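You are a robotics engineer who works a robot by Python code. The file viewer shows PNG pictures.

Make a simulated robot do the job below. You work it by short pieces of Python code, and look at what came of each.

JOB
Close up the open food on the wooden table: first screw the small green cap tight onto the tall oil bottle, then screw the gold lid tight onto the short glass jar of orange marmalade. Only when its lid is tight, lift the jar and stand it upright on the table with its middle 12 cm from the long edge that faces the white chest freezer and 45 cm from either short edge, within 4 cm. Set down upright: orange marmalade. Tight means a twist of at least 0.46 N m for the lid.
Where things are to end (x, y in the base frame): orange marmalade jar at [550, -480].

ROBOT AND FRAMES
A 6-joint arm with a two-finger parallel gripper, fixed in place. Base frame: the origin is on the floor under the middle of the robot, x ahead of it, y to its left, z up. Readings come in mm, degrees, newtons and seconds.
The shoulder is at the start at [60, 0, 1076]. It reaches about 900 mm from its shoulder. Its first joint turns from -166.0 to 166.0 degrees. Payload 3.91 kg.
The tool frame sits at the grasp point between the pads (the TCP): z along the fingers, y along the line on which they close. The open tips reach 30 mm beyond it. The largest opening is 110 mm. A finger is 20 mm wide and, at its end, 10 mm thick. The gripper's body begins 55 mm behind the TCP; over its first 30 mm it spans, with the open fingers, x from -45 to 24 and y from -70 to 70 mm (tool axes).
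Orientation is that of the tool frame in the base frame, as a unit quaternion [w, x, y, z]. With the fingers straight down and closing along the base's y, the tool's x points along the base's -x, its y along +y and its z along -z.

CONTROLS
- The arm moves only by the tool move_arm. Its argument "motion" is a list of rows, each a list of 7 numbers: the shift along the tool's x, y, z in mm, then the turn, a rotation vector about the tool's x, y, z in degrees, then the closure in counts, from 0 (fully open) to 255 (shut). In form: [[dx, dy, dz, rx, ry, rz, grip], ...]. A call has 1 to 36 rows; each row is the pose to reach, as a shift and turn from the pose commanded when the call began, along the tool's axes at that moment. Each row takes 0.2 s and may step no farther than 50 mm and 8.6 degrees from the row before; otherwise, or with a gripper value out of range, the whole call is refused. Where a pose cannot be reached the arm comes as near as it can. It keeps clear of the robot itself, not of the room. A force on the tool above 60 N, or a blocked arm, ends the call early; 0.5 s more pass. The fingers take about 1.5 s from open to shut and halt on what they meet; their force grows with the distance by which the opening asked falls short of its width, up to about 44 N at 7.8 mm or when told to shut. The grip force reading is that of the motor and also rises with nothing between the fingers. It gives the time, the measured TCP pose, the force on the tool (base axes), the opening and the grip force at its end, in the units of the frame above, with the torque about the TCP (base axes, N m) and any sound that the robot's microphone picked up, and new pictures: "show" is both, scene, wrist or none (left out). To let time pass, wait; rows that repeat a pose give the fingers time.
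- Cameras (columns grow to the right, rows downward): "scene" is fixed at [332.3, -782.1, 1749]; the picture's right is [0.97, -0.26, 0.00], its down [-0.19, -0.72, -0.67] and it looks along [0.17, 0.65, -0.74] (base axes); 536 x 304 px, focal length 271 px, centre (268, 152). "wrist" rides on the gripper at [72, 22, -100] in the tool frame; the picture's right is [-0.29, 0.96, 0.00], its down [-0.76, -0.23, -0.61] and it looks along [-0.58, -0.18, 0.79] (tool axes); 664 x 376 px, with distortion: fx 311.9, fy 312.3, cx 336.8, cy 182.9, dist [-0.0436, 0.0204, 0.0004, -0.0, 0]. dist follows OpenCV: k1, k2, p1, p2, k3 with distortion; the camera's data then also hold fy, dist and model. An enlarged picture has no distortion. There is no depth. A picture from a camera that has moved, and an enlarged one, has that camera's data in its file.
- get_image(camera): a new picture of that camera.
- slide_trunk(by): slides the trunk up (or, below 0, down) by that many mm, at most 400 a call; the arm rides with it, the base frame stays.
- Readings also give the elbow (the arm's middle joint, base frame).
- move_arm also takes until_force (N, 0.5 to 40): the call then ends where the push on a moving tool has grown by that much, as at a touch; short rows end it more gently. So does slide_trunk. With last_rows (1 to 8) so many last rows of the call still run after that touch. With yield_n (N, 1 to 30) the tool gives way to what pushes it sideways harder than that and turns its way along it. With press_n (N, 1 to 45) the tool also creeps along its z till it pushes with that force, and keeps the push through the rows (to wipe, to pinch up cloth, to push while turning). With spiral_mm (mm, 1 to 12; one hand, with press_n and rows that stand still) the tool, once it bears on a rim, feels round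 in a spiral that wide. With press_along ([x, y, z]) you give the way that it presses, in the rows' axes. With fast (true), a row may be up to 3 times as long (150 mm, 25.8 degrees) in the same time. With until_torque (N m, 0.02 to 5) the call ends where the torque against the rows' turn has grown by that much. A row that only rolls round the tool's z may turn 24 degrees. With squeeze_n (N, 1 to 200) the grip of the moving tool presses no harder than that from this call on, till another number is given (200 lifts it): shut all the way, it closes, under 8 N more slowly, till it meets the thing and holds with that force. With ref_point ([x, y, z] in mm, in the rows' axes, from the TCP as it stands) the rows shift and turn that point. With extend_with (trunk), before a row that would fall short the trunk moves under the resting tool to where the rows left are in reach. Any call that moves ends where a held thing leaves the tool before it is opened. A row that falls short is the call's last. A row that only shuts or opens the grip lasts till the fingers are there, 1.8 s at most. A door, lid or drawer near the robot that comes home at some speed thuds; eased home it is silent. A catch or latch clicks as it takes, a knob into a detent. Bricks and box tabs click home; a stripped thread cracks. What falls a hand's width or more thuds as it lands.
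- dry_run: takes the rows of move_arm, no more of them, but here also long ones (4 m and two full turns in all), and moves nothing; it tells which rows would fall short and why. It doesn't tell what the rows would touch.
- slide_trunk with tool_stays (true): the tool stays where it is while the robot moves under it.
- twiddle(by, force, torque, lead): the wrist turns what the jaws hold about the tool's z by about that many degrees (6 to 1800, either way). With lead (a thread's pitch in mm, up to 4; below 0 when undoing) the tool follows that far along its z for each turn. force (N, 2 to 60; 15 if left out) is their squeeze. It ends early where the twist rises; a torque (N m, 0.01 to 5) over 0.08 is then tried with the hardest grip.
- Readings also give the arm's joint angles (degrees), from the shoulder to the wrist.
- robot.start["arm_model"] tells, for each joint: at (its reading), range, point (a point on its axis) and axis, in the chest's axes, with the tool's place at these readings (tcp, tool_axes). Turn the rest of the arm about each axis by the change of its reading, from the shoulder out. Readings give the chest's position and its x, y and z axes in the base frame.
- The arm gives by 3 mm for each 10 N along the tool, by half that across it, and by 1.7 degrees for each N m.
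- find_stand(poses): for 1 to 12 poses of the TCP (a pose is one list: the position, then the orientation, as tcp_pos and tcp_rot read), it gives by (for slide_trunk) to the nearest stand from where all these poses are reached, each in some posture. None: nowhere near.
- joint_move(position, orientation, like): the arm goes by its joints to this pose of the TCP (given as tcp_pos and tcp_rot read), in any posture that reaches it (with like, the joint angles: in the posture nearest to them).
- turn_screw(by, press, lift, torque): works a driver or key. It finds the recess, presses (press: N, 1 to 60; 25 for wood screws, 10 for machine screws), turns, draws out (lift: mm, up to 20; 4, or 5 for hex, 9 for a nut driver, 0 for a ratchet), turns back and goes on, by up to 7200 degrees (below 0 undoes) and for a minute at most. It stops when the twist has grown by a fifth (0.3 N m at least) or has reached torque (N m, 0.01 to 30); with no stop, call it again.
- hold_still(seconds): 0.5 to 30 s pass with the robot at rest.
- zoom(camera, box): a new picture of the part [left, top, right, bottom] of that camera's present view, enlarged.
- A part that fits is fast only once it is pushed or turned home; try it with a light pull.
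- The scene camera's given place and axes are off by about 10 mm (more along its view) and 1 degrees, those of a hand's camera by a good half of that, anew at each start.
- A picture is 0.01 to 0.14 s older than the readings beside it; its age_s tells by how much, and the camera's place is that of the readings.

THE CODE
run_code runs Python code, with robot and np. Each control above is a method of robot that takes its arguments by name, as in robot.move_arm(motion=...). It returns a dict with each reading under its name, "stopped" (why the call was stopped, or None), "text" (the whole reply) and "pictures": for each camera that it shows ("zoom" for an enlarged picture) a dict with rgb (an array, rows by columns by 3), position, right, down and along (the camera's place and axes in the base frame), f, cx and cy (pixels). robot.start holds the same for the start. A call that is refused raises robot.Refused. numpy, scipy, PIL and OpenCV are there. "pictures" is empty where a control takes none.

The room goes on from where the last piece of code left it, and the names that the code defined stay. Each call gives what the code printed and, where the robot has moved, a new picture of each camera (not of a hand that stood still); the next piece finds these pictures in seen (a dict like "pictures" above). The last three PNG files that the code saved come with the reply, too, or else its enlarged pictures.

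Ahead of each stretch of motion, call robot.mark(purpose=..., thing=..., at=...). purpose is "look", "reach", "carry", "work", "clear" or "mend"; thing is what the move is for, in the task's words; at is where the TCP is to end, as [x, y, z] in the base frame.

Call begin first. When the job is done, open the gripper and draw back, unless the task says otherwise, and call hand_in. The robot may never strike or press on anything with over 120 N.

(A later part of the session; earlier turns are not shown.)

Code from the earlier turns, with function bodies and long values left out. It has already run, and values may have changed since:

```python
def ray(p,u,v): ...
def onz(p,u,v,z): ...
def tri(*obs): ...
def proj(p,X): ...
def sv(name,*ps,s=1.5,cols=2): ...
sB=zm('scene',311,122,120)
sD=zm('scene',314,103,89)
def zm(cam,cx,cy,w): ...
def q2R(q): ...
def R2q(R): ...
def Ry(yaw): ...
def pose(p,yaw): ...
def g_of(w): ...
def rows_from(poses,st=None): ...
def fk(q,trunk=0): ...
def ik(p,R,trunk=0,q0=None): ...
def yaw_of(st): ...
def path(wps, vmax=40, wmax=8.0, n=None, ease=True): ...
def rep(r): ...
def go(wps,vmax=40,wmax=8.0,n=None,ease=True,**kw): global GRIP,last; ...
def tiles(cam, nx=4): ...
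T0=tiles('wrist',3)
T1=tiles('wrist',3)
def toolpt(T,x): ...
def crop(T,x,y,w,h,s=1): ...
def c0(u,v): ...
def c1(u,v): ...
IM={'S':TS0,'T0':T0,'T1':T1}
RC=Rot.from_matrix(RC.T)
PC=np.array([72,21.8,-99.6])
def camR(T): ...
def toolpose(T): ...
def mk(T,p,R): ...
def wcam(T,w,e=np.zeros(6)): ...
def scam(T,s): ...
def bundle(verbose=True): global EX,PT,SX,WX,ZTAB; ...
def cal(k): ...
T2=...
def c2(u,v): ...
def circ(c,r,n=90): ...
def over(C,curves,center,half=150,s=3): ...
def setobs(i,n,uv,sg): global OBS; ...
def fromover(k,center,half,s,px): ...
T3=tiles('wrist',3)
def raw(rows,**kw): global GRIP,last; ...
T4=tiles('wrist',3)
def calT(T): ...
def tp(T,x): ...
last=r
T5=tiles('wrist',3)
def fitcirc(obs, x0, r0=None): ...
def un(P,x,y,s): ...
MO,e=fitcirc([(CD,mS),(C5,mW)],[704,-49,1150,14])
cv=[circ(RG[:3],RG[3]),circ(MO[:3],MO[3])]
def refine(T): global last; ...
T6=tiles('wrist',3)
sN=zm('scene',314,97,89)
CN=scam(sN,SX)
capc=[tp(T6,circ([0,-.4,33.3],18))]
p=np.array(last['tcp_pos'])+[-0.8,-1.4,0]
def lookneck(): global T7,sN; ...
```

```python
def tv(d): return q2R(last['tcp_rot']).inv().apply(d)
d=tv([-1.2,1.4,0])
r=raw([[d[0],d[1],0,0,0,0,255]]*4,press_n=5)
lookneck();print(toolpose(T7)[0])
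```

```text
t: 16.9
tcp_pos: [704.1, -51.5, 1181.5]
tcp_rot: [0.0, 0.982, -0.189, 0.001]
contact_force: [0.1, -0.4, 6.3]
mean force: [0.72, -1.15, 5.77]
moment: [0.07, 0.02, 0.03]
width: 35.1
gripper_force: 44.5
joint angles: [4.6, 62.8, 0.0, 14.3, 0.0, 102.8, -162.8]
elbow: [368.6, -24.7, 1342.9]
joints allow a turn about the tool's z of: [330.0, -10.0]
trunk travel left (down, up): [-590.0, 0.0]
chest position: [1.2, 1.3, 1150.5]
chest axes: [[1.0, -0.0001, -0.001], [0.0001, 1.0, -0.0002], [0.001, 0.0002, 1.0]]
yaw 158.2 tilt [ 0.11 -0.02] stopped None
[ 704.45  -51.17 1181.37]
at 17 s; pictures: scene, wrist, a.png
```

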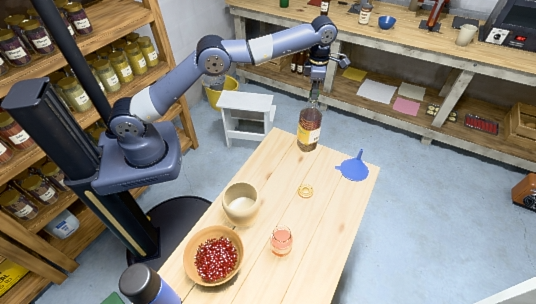

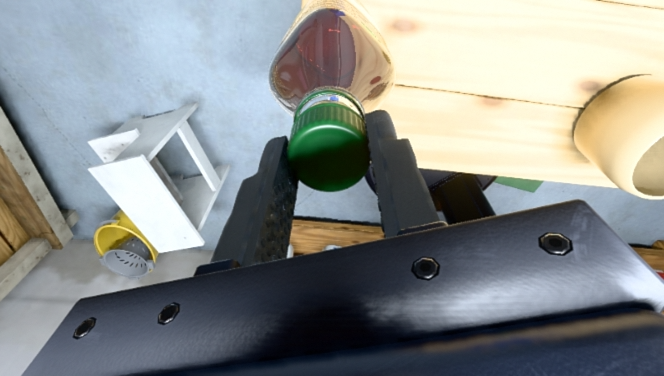

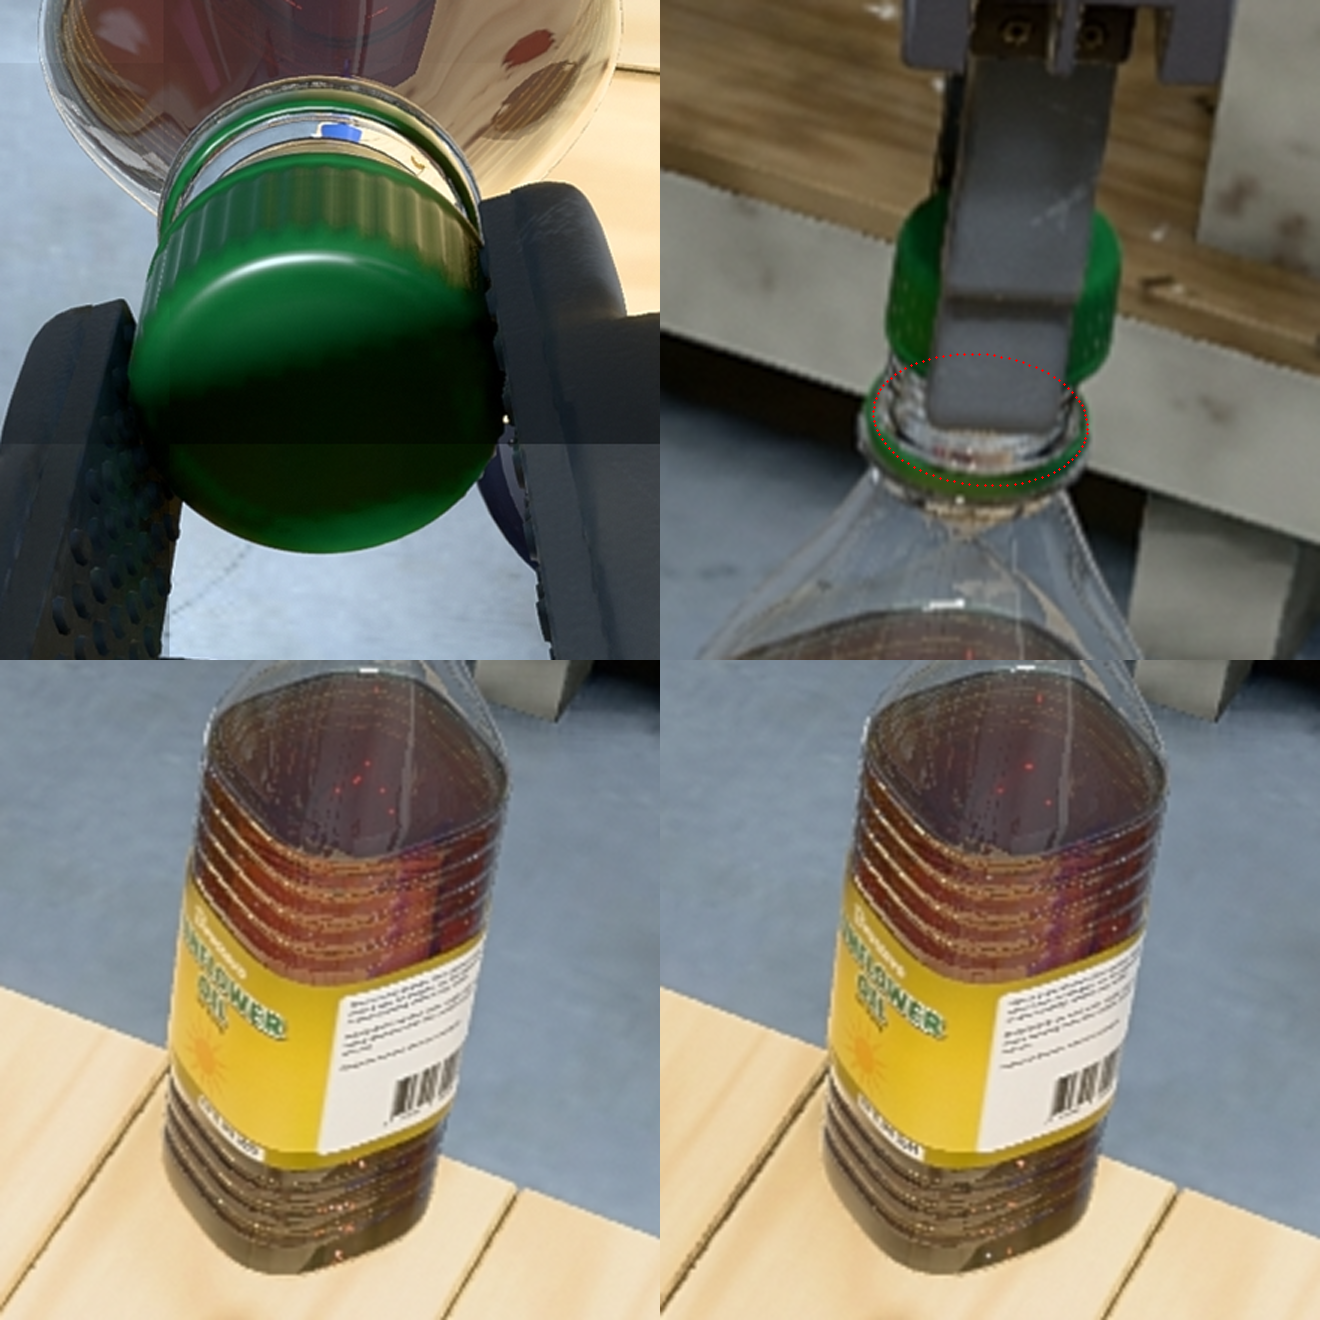

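```python
robot.mark(purpose='mend',thing='small green cap',at=[703.6,-51.2,1178])
d=tv([-0.5,0.2,0])
r=raw([[0,0,-3,0,0,0,255],[d[0],d[1],-4,0,0,0,255]])
lookneck();print(toolpose(T7)[0])
C=calT(T7)
print((proj(C,tp(T7,np.array([[0,-.4,33.3],[0,-.4,55]])))-[850,210])*3)
sv('a.png',crop(T7,850,210,300,300,3),over(C,[tp(T7,circ([0,-.4,55],19.4))],tp(T7,[0,0,40]),150,3),crop(sN,218,80,100,100,9),crop(sD,218,44,100,100,9),s=1)
```

```text
t: 18.1
tcp_pos: [703.1, -52.0, 1183.5]
tcp_rot: [0.001, 0.982, -0.189, 0.0]
contact_force: [-0.3, -0.5, -0.9]
moment: [-0.02, -0.01, 0.01]
width: 35.1
gripper_force: 43.9
joint angles: [4.6, 62.6, 0.0, 14.5, -0.1, 102.9, -162.8]
elbow: [367.2, -26.9, 1342.0]
joints allow a turn about the tool's z of: [330.0, -10.0]
trunk travel left (down, up): [-590.0, 0.0]
chest position: [1.6, 1.5, 1150.5]
chest axes: [[1.0, 0.0, -0.0013], [0.0, 1.0, -0.0003], [0.0013, 0.0003, 1.0]]
yaw 158.2 tilt [-0.02 -0.11] stopped None
[ 702.74  -51.54 1183.61]
[[418.88 630.9 ]
 [424.65 447.01]]
at 18 s; pictures: scene, wrist, a.png
```

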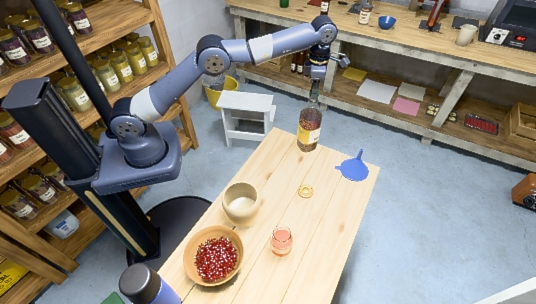

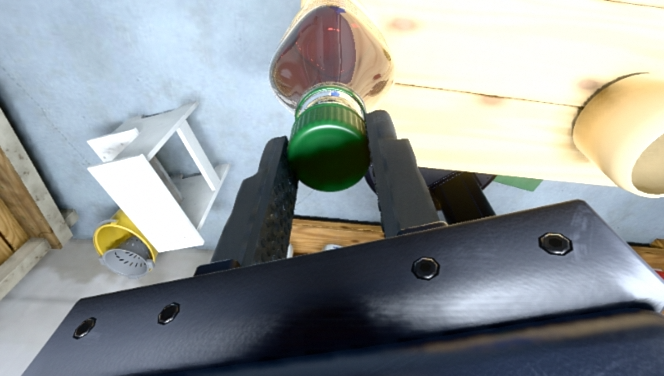

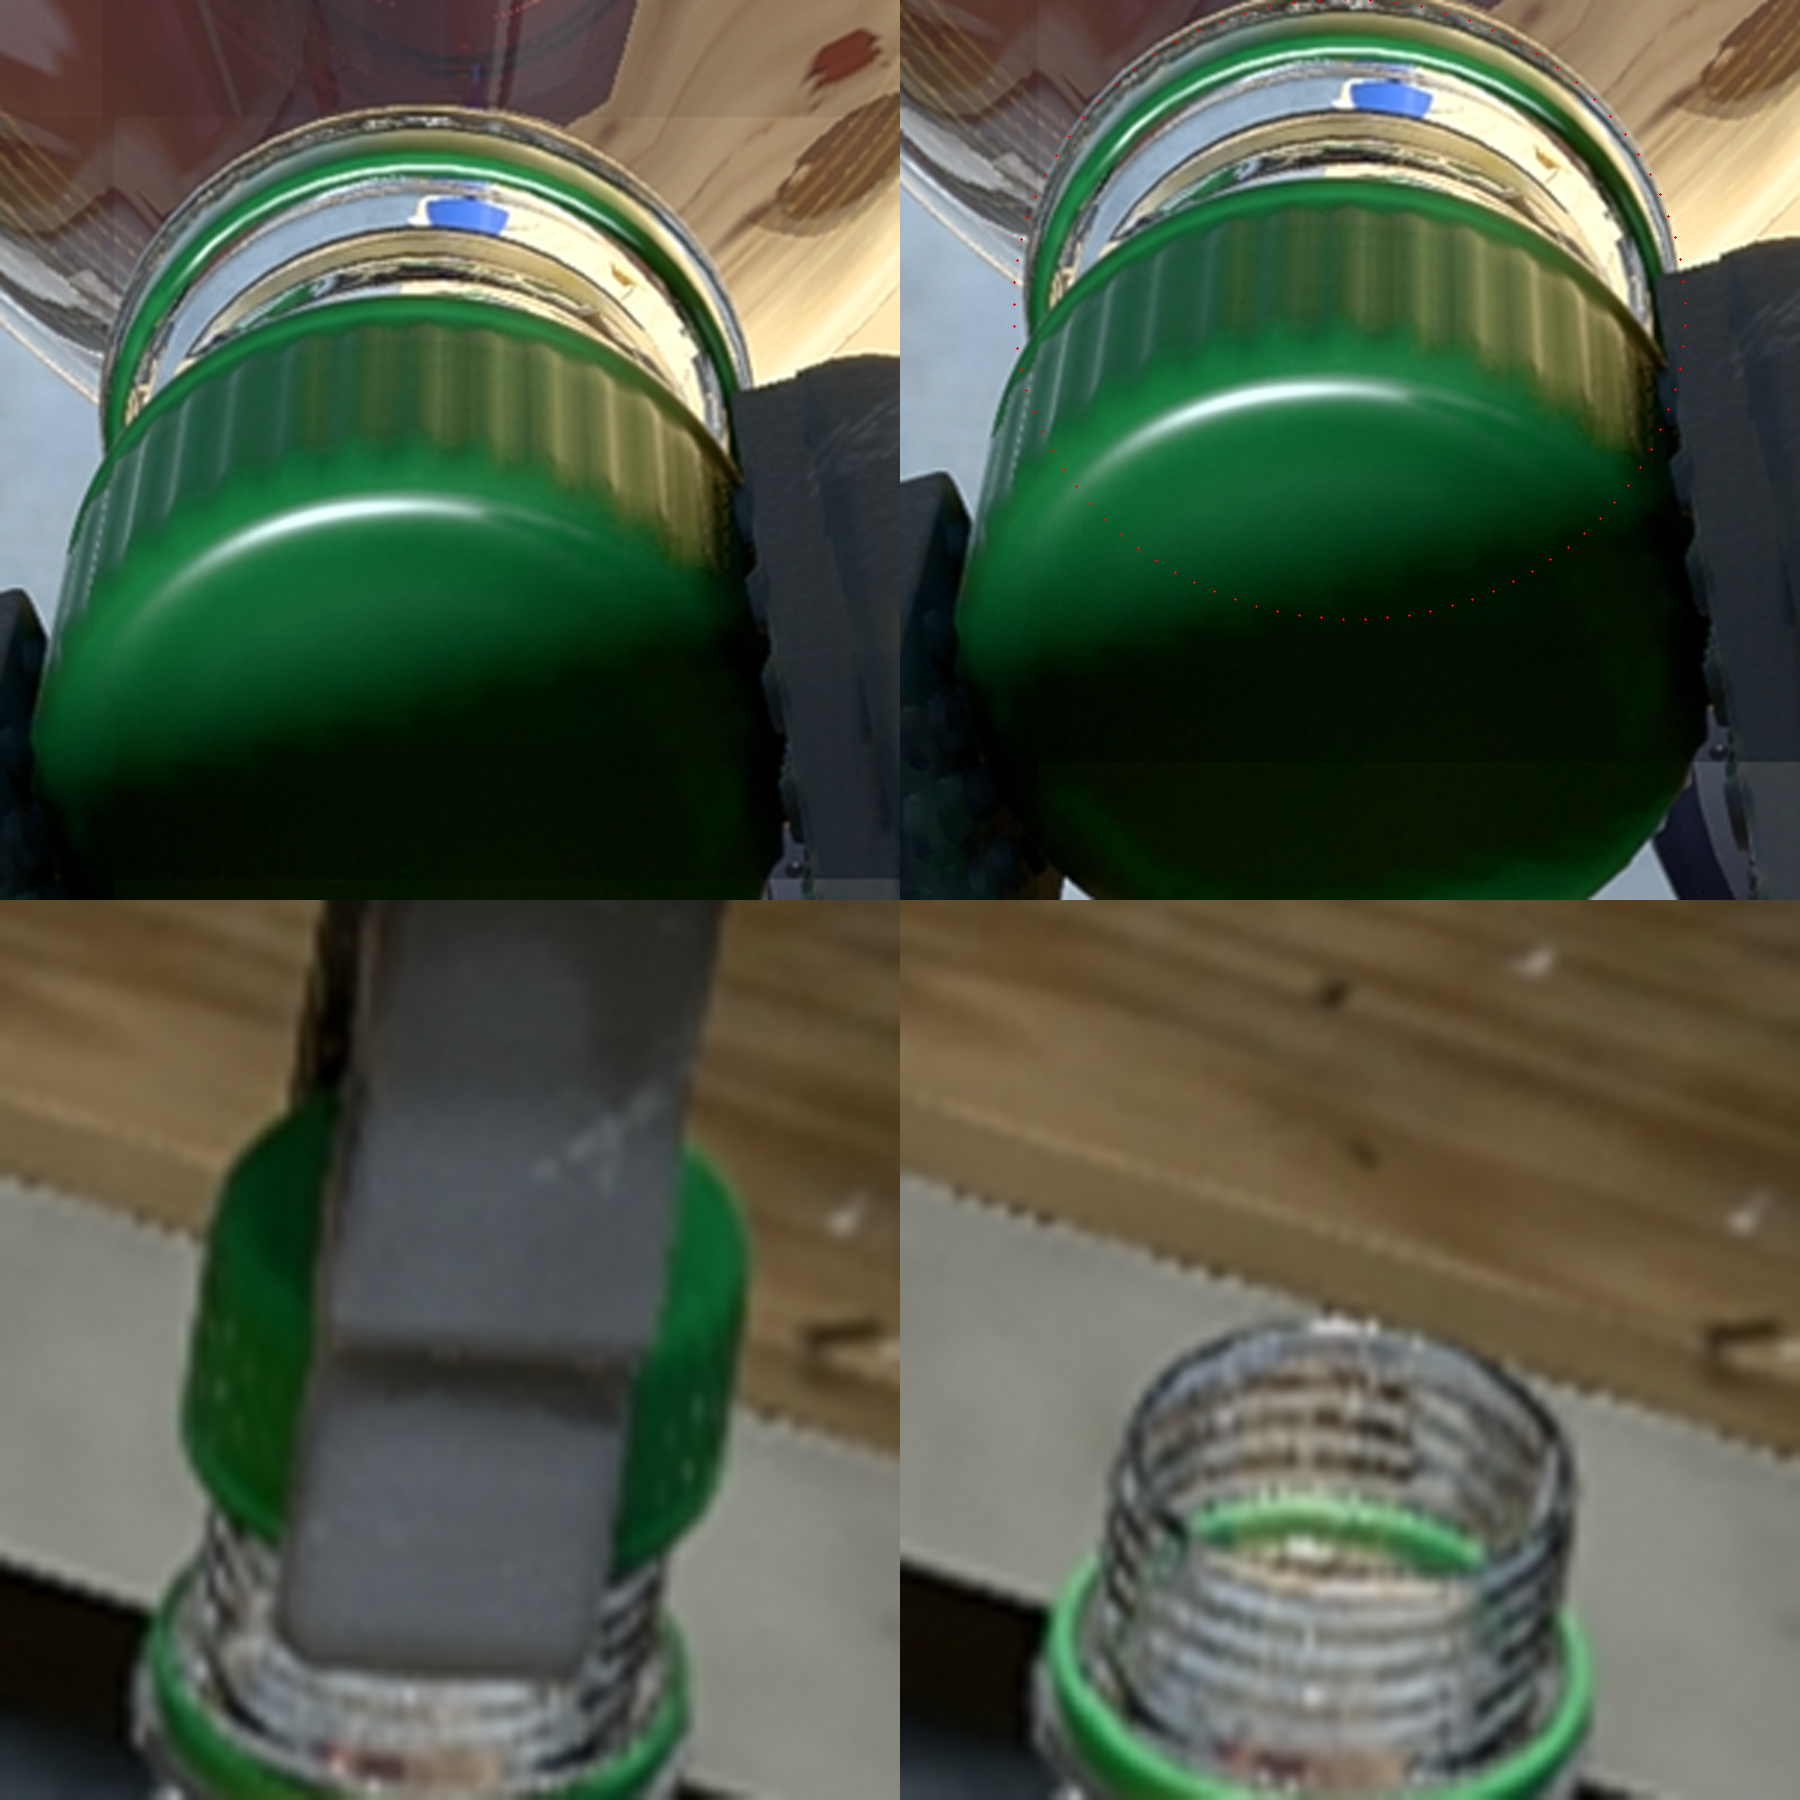

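```python
robot.mark(purpose='carry',thing='small green cap',at=[703,-51.5,1174])
d=tv([-0.5,0.1,0])
r=raw([[d[0],d[1],0,0,0,0,255]]*6,press_n=6)
lookneck();print(toolpose(T7)[0])
```

```text
t: 19.7
tcp_pos: [700.5, -52.5, 1170.3]
tcp_rot: [-0.001, 0.982, -0.189, 0.001]
contact_force: [1.6, -0.9, 5.7]
mean force: [0.48, 0.5, 1.22]
moment: [0.07, -0.06, -0.02]
width: 35.1
gripper_force: 44.0
joint angles: [4.7, 61.6, 0.0, 18.6, 0.1, 99.7, -162.9]
elbow: [365.8, -22.1, 1350.1]
joints allow a turn about the tool's z of: [330.0, -10.0]
trunk travel left (down, up): [-590.0, 0.0]
chest position: [1.3, 1.5, 1150.6]
chest axes: [[1.0, 0.0, -0.001], [0.0, 1.0, -0.0003], [0.001, 0.0003, 1.0]]
yaw 158.2 tilt [0.13 0.09] stopped None
[ 701.08  -52.35 1170.89]
at 20 s; pictures: scene, wrist, a.png
```

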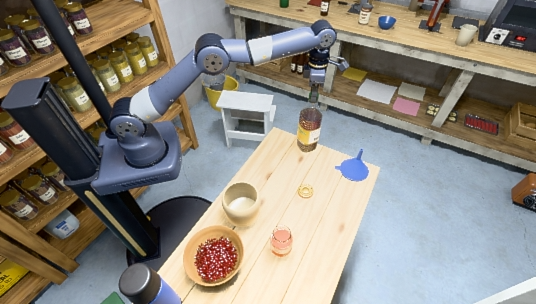

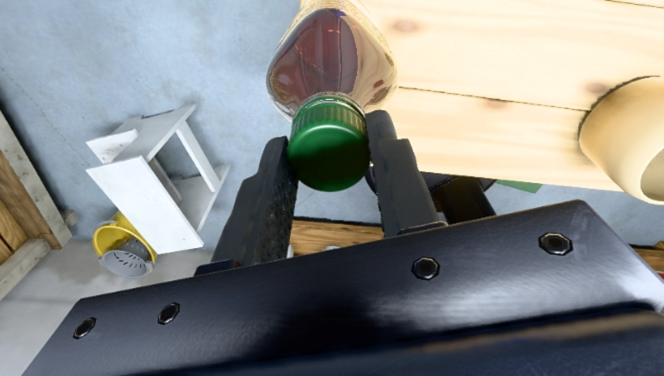

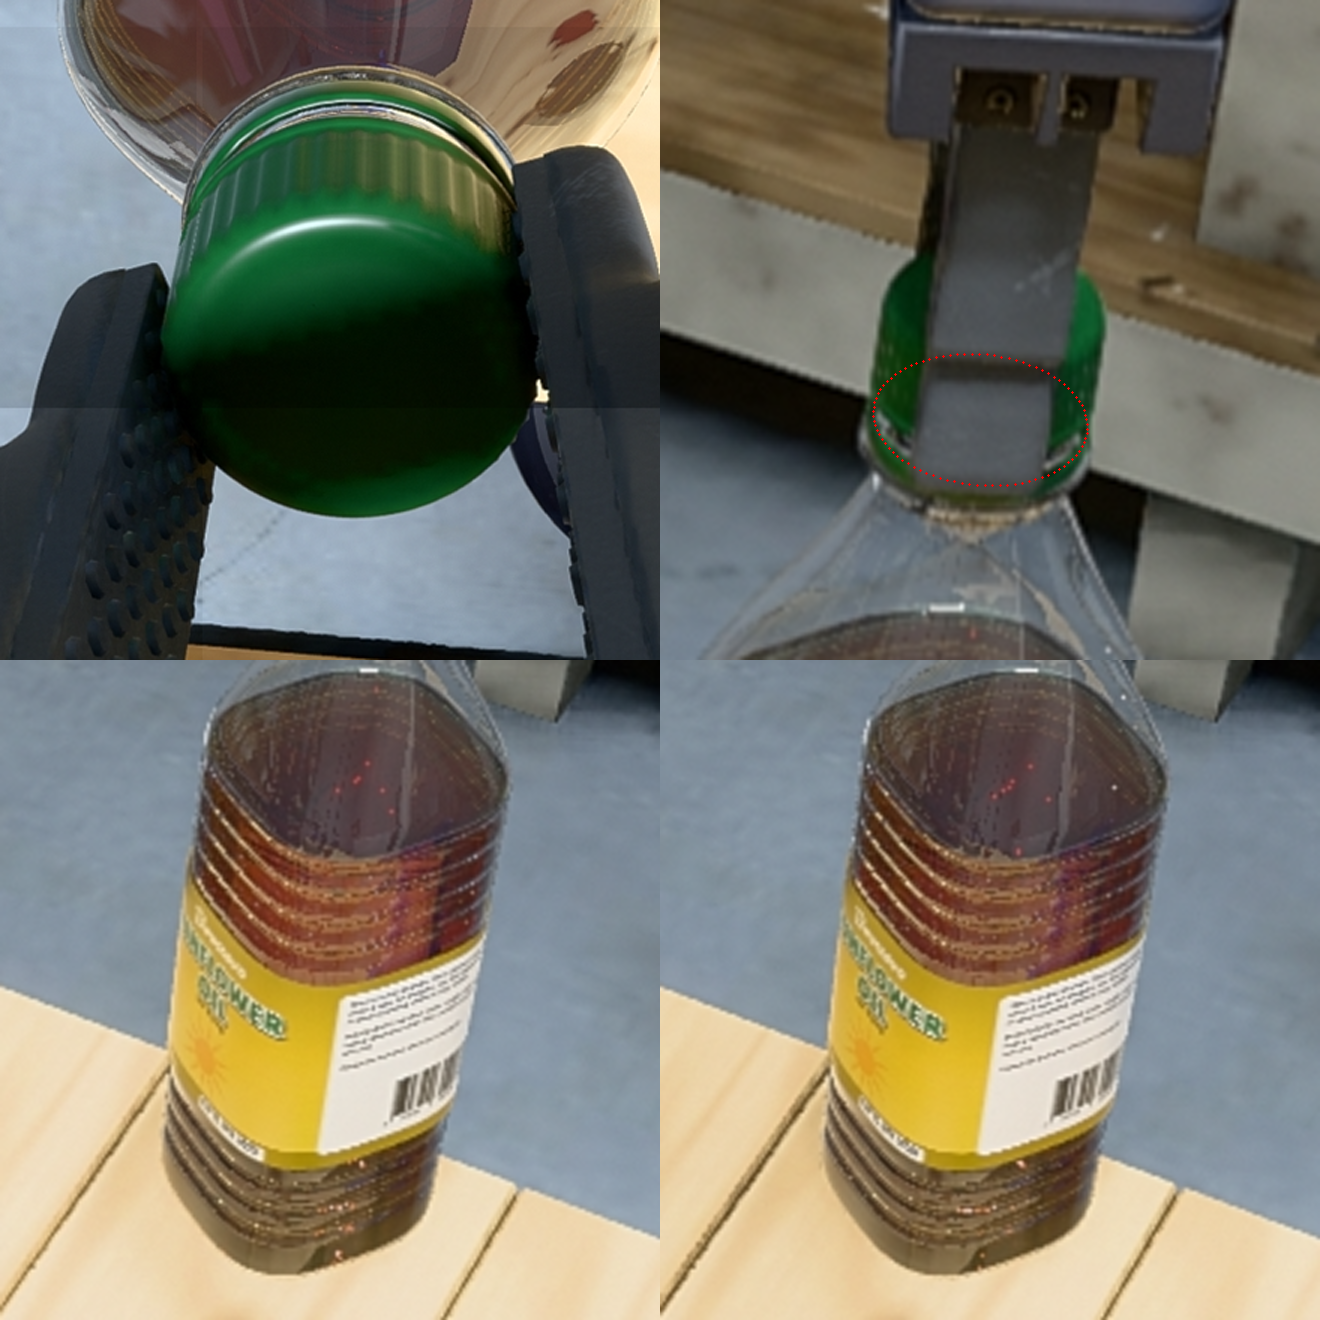

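```python
robot.mark(purpose='work',thing='small green cap',at=[702,-52,1168])
d=tv([0.6,-0.1,0])
ang=np.cumsum([6,10]+[15]*12+[10,8]+[5.5]*20)
print(ang[-1],len(ang))
r=raw([[d[0],d[1],0,0,0,a,255] for a in ang],press_n=14,until_torque=0.25)
lookneck();print(toolpose(T7)[0])
```

```text
324.0 36
t: 26.0
tcp_pos: [701.3, -52.1, 1169.7]
tcp_rot: [0.001, 0.855, 0.519, -0.001]
contact_force: [-0.1, 0.7, 2.6]
moment: [0.02, 0.02, -0.08]
width: 35.1
gripper_force: 43.9
joint angles: [4.7, 61.8, 0.0, 18.6, -0.1, 99.7, 112.8]
elbow: [368.0, -24.6, 1347.3]
joints allow a turn about the tool's z of: [60.0, -280.0]
trunk travel left (down, up): [-590.0, 0.0]
chest position: [1.4, 1.5, 1150.3]
chest axes: [[1.0, 0.0, -0.0011], [0.0, 1.0, -0.0004], [0.0011, 0.0004, 1.0]]
stopped in row 28: the torque grew by the amount asked; the commanded pose is now the measured one
yaw -117.5 tilt [-0.04 -0.16] stopped stopped in row 28: the torque grew by the amount asked; the commanded pose is now the measured one
[ 701.33  -52.8  1168.94]
at 26 s; pictures: scene, wrist, a.png
```

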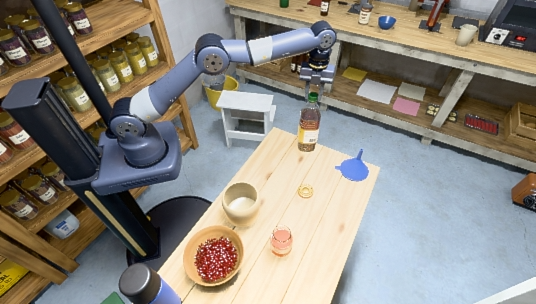

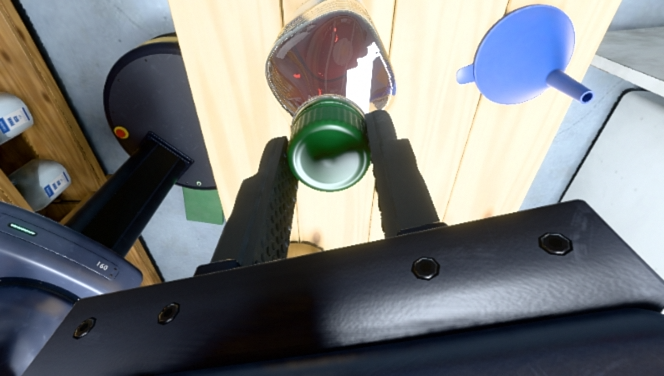

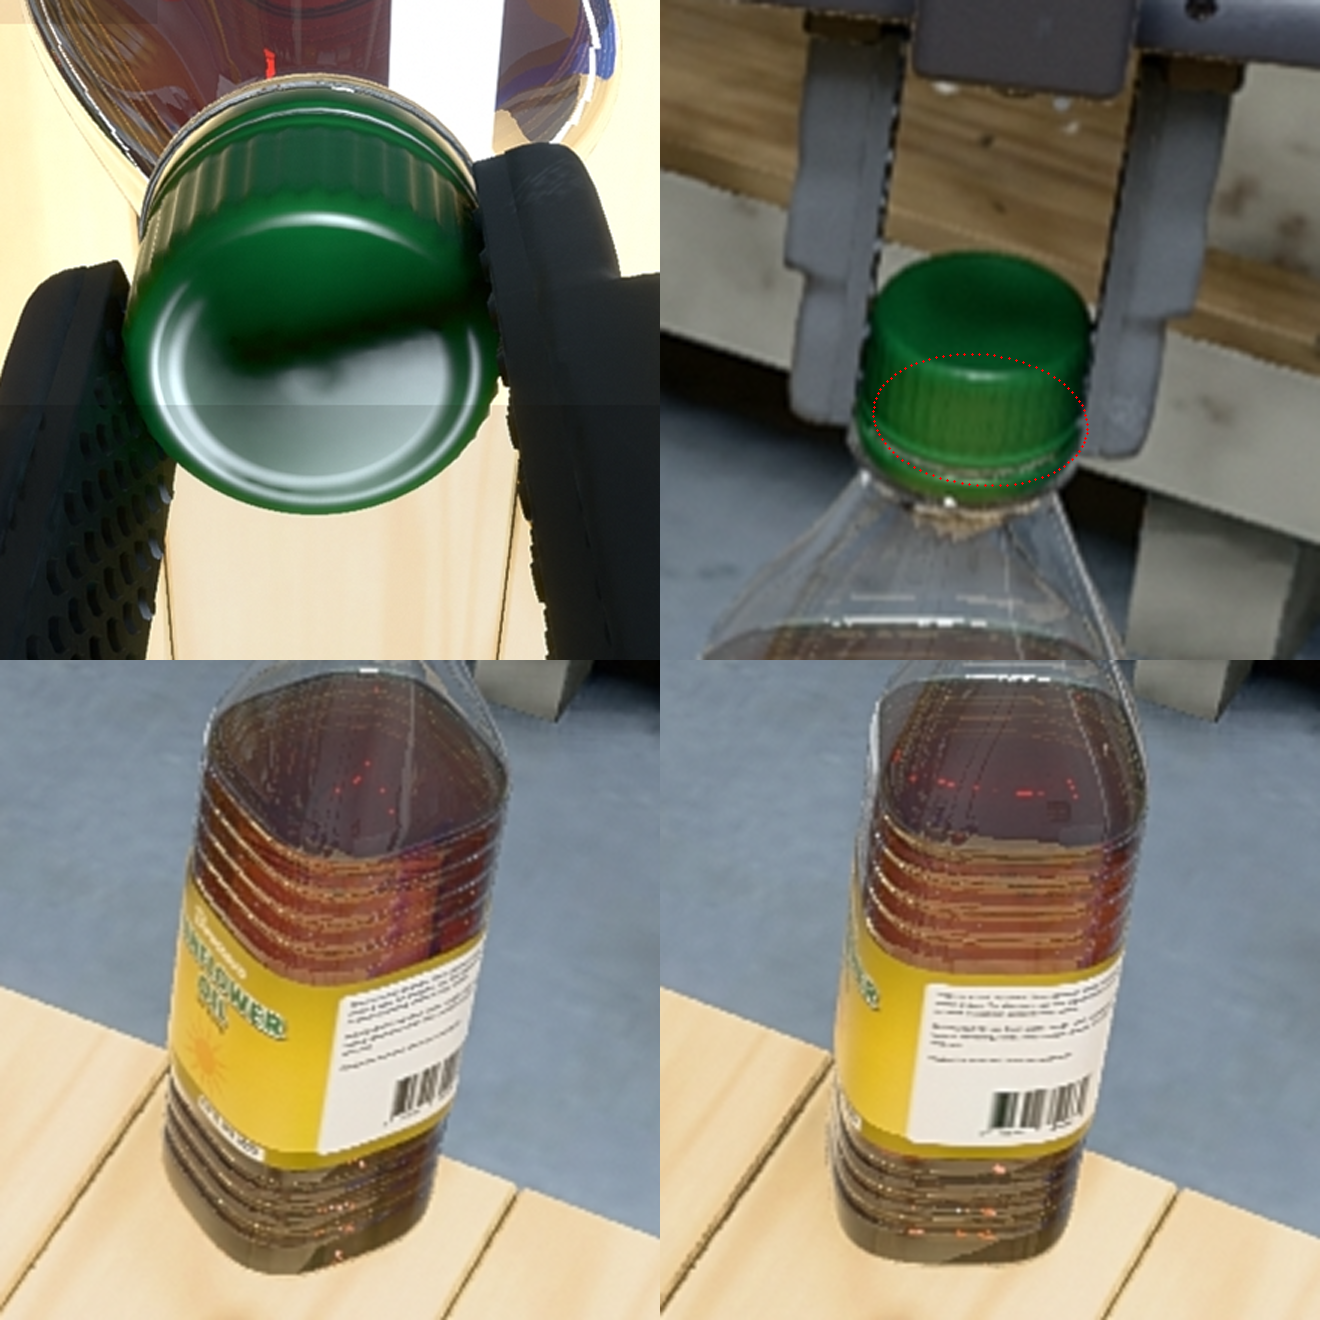

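```python
sBa=zm('scene',311,122,120)
ang=[0]*5+list(np.arange(1,9)*2.0)
r=raw([[0,0,0,0,0,a,255] for a in ang],press_n=42,until_torque=0.65)
sBb=zm('scene',311,122,120)
sv('a.png',*[crop(s_,180,0,160,304,4) for s_ in (sB,sBa,sBb)],s=1,cols=3)
```

```text
t: 30.9
tcp_pos: [698.7, -54.2, 1168.3]
tcp_rot: [0.003, 0.914, 0.405, 0.001]
contact_force: [-1.7, -2.2, 41.3]
moment: [0.07, 0.45, 0.53]
width: 35.1
gripper_force: 44.0
joint angles: [4.7, 61.4, 0.0, 19.9, -0.3, 98.5, 127.4]
elbow: [364.1, -26.4, 1351.0]
joints allow a turn about the tool's z of: [40.0, -300.0]
trunk travel left (down, up): [-590.0, 0.0]
chest position: [-2.7, 0.1, 1150.1]
chest axes: [[1.0, 0.0001, 0.0016], [-0.0001, 1.0, -0.0003], [-0.0016, 0.0003, 1.0]]
yaw -132.2 tilt [ 0.24 -0.27] stopped None
at 31 s; pictures: scene, wrist, a.png
```

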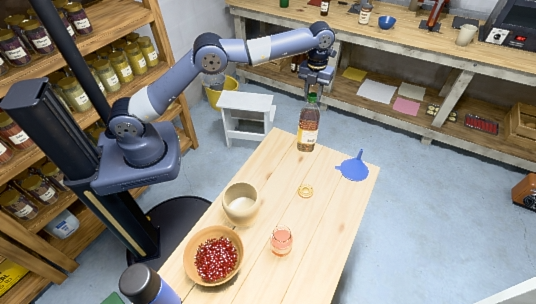

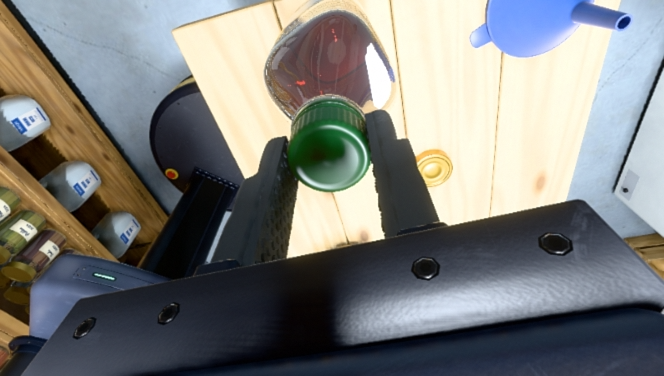

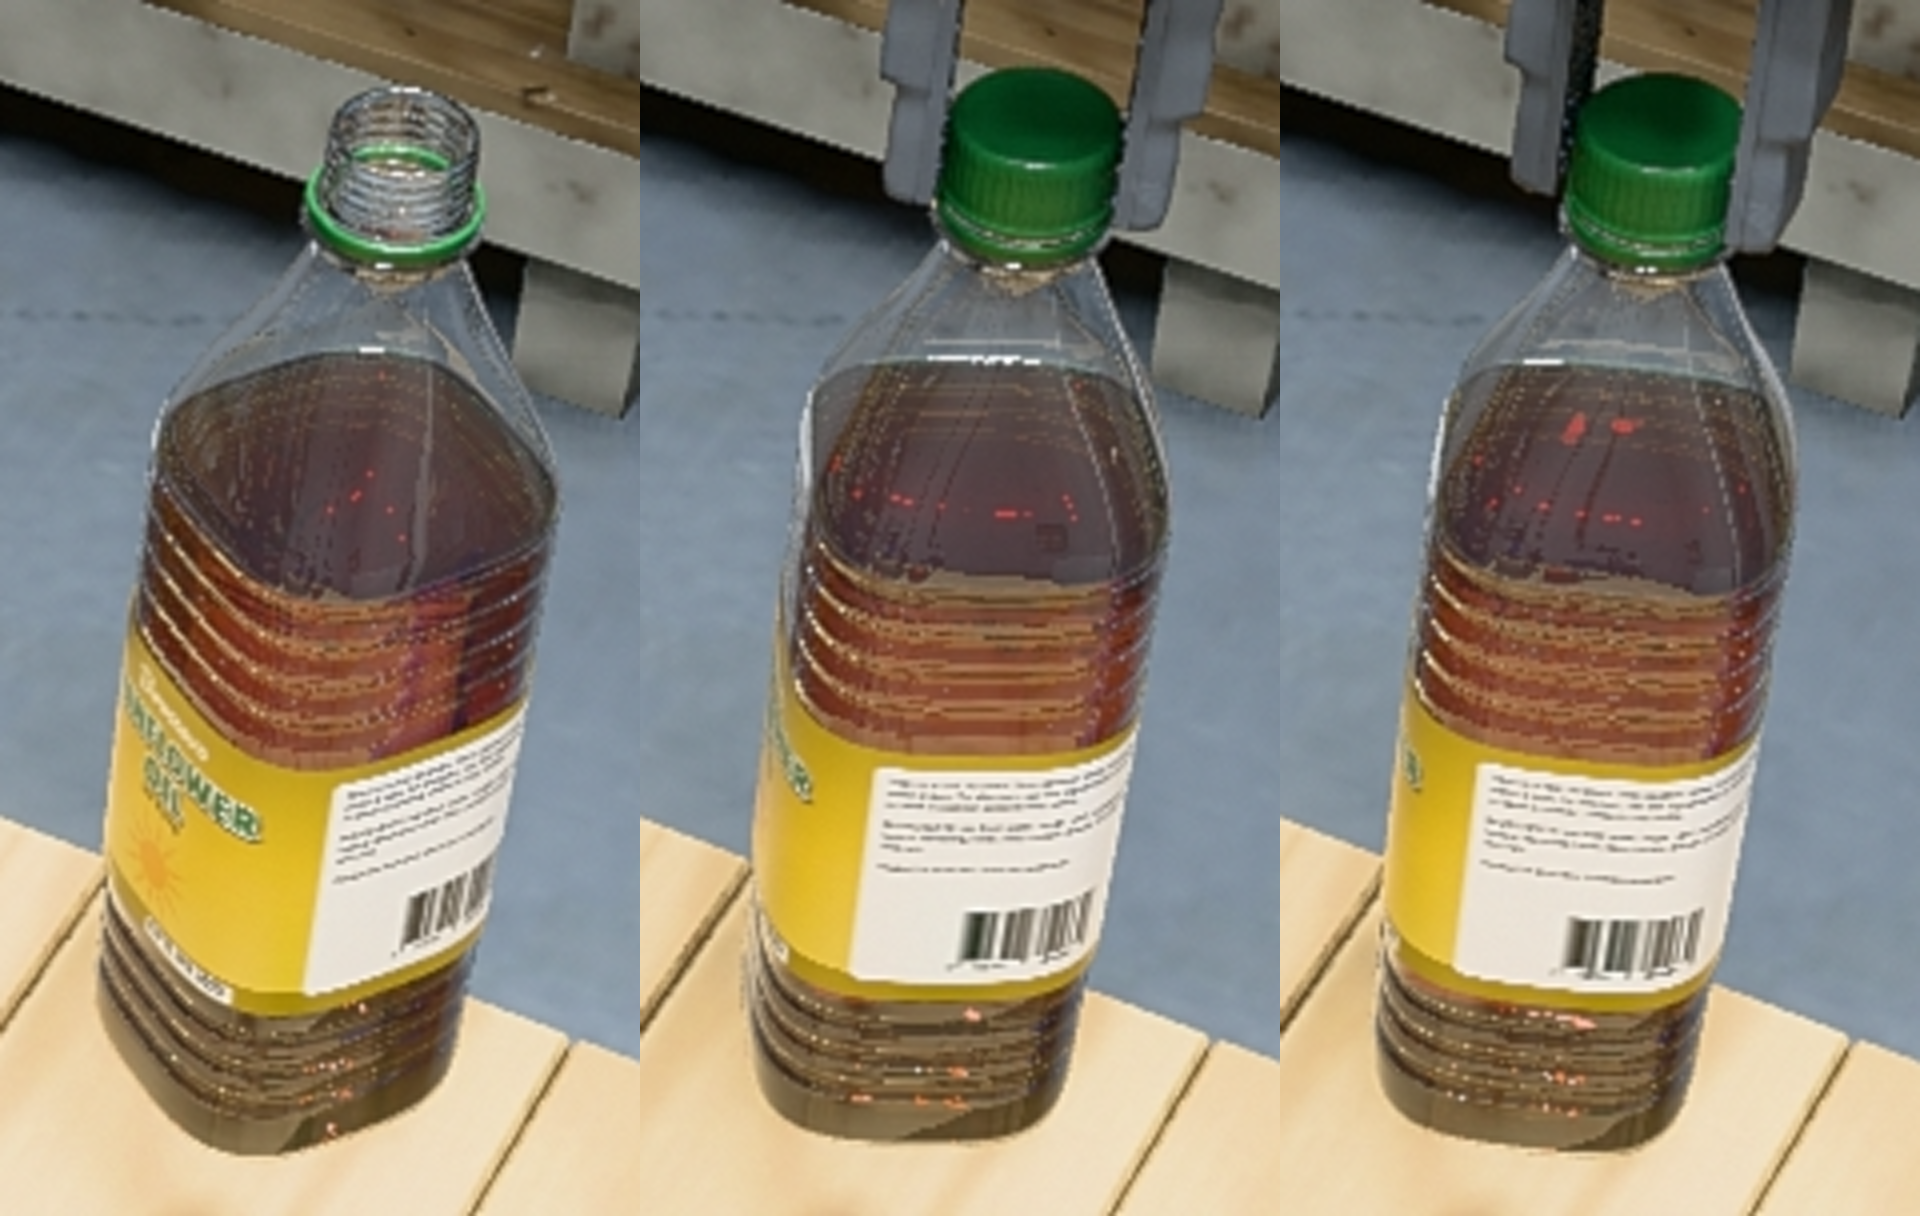

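```python
wa=zm('wrist',330,95,300)
r=raw([[0,0,-z,0,0,0,255] for z in (4,9,12.5,14)])
wb=zm('wrist',330,95,300)
sv('a.png',wa,wb,s=1.4)
```

```text
t: 32.2
tcp_pos: [698.7, -53.0, 1168.7]
tcp_rot: [0.002, 0.918, 0.398, -0.001]
contact_force: [-4.0, -1.2, 16.5]
moment: [0.01, 0.14, 0.07]
width: 35.1
gripper_force: 43.7
joint angles: [4.6, 61.8, 0.0, 18.9, -0.3, 99.5, 128.4]
elbow: [363.7, -27.3, 1350.6]
joints allow a turn about the tool's z of: [40.0, -300.0]
trunk travel left (down, up): [-590.0, 0.0]
chest position: [0.1, 0.7, 1150.3]
chest axes: [[1.0, 0.0, 0.0001], [0.0, 1.0, -0.0003], [-0.0001, 0.0003, 1.0]]
yaw -133.1 tilt [-0.01 -0.26] stopped None
at 32 s; pictures: scene, wrist, a.png
```

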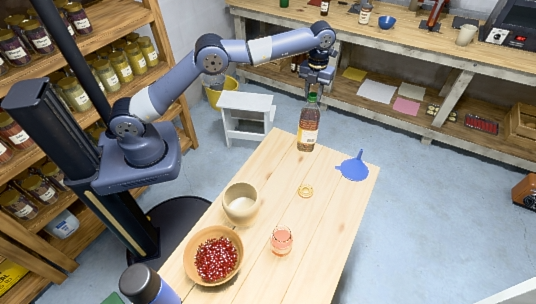

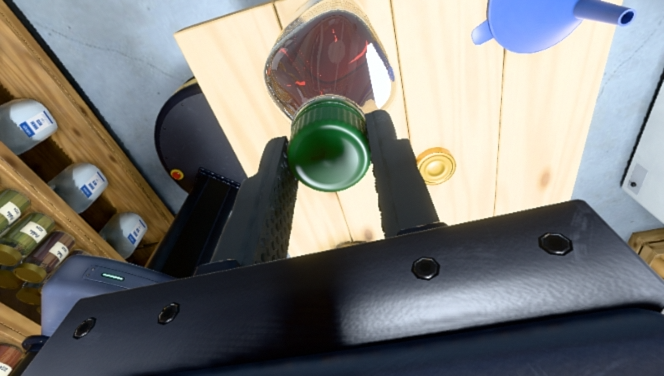

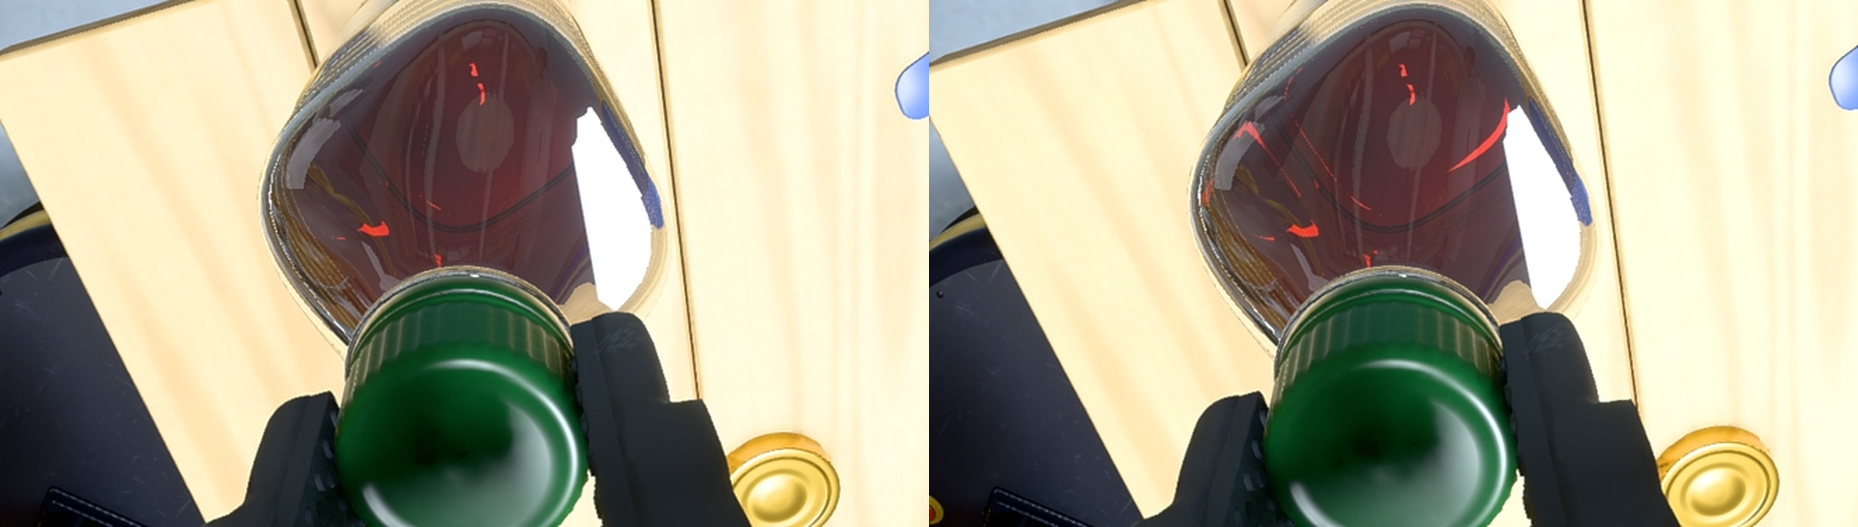

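```python
r=raw([[0,0,-z,0,0,0,255] for z in (4,8,11.5)])
```

```text
t: 33.0
tcp_pos: [703.5, -51.5, 1169.0]
tcp_rot: [0.0, 0.917, 0.398, -0.007]
contact_force: [-1.7, -1.0, -6.1]
moment: [-0.1, 0.19, -0.04]
width: 35.1
gripper_force: 43.2
joint angles: [4.5, 62.6, 0.0, 17.0, -0.4, 101.0, 128.6]
elbow: [369.5, -22.9, 1342.3]
joints allow a turn about the tool's z of: [40.0, -300.0]
trunk travel left (down, up): [-590.0, 0.0]
chest position: [1.3, 0.4, 1149.4]
chest axes: [[1.0, 0.0, -0.0018], [0.0, 1.0, -0.0002], [0.0018, 0.0002, 1.0]]
yaw -133.1 tilt [-0.74 -0.32] stopped None
at 33 s; pictures: scene, wrist
```

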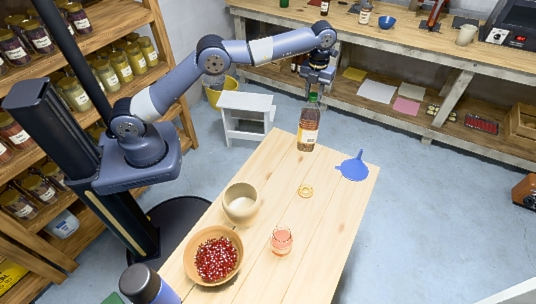

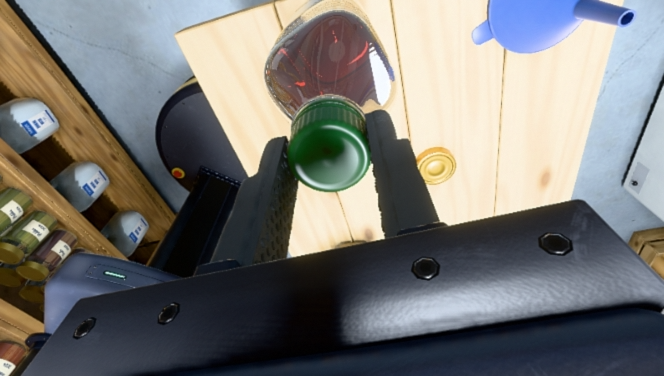

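```python
robot.mark(purpose='mend',thing='tall oil bottle',at=[702,-52,1169])
d=tv([-1.5,-0.5,0])
r=raw([[d[0],d[1],z,0,0,-a,255] for a,z in ((4,0),(12,0),(22,0),(32,0),(37,0),(38,1),(38,3.2))])
wb=zm('wrist',330,95,300);sBb=zm('scene',311,122,120)
g=np.stack([wa['rgb'][...,1],wb['rgb'][...,1],wb['rgb'][...,1]],-1)
sv('a.png',g,s=2)
sv('b.png',*[crop(s_,180,0,160,304,3) for s_ in (sB,sBb)],s=1,cols=3)
```

```text
t: 34.8
tcp_pos: [701.2, -51.8, 1168.7]
tcp_rot: [0.0, 0.738, 0.675, 0.0]
contact_force: [-2.1, 0.6, -2.3]
moment: [0.04, 0.05, 0.02]
width: 35.1
gripper_force: 44.1
joint angles: [4.7, 61.4, 0.0, 19.5, 0.0, 99.2, 90.5]
elbow: [363.6, -25.1, 1351.0]
joints allow a turn about the tool's z of: [80.0, -260.0]
trunk travel left (down, up): [-590.0, 0.0]
chest position: [0.9, 0.5, 1149.8]
chest axes: [[1.0, 0.0, -0.0015], [0.0, 1.0, -0.0003], [0.0015, 0.0003, 1.0]]
yaw -95.1 tilt [0. 0.] stopped None
at 35 s; pictures: scene, wrist, a.png, b.png
```

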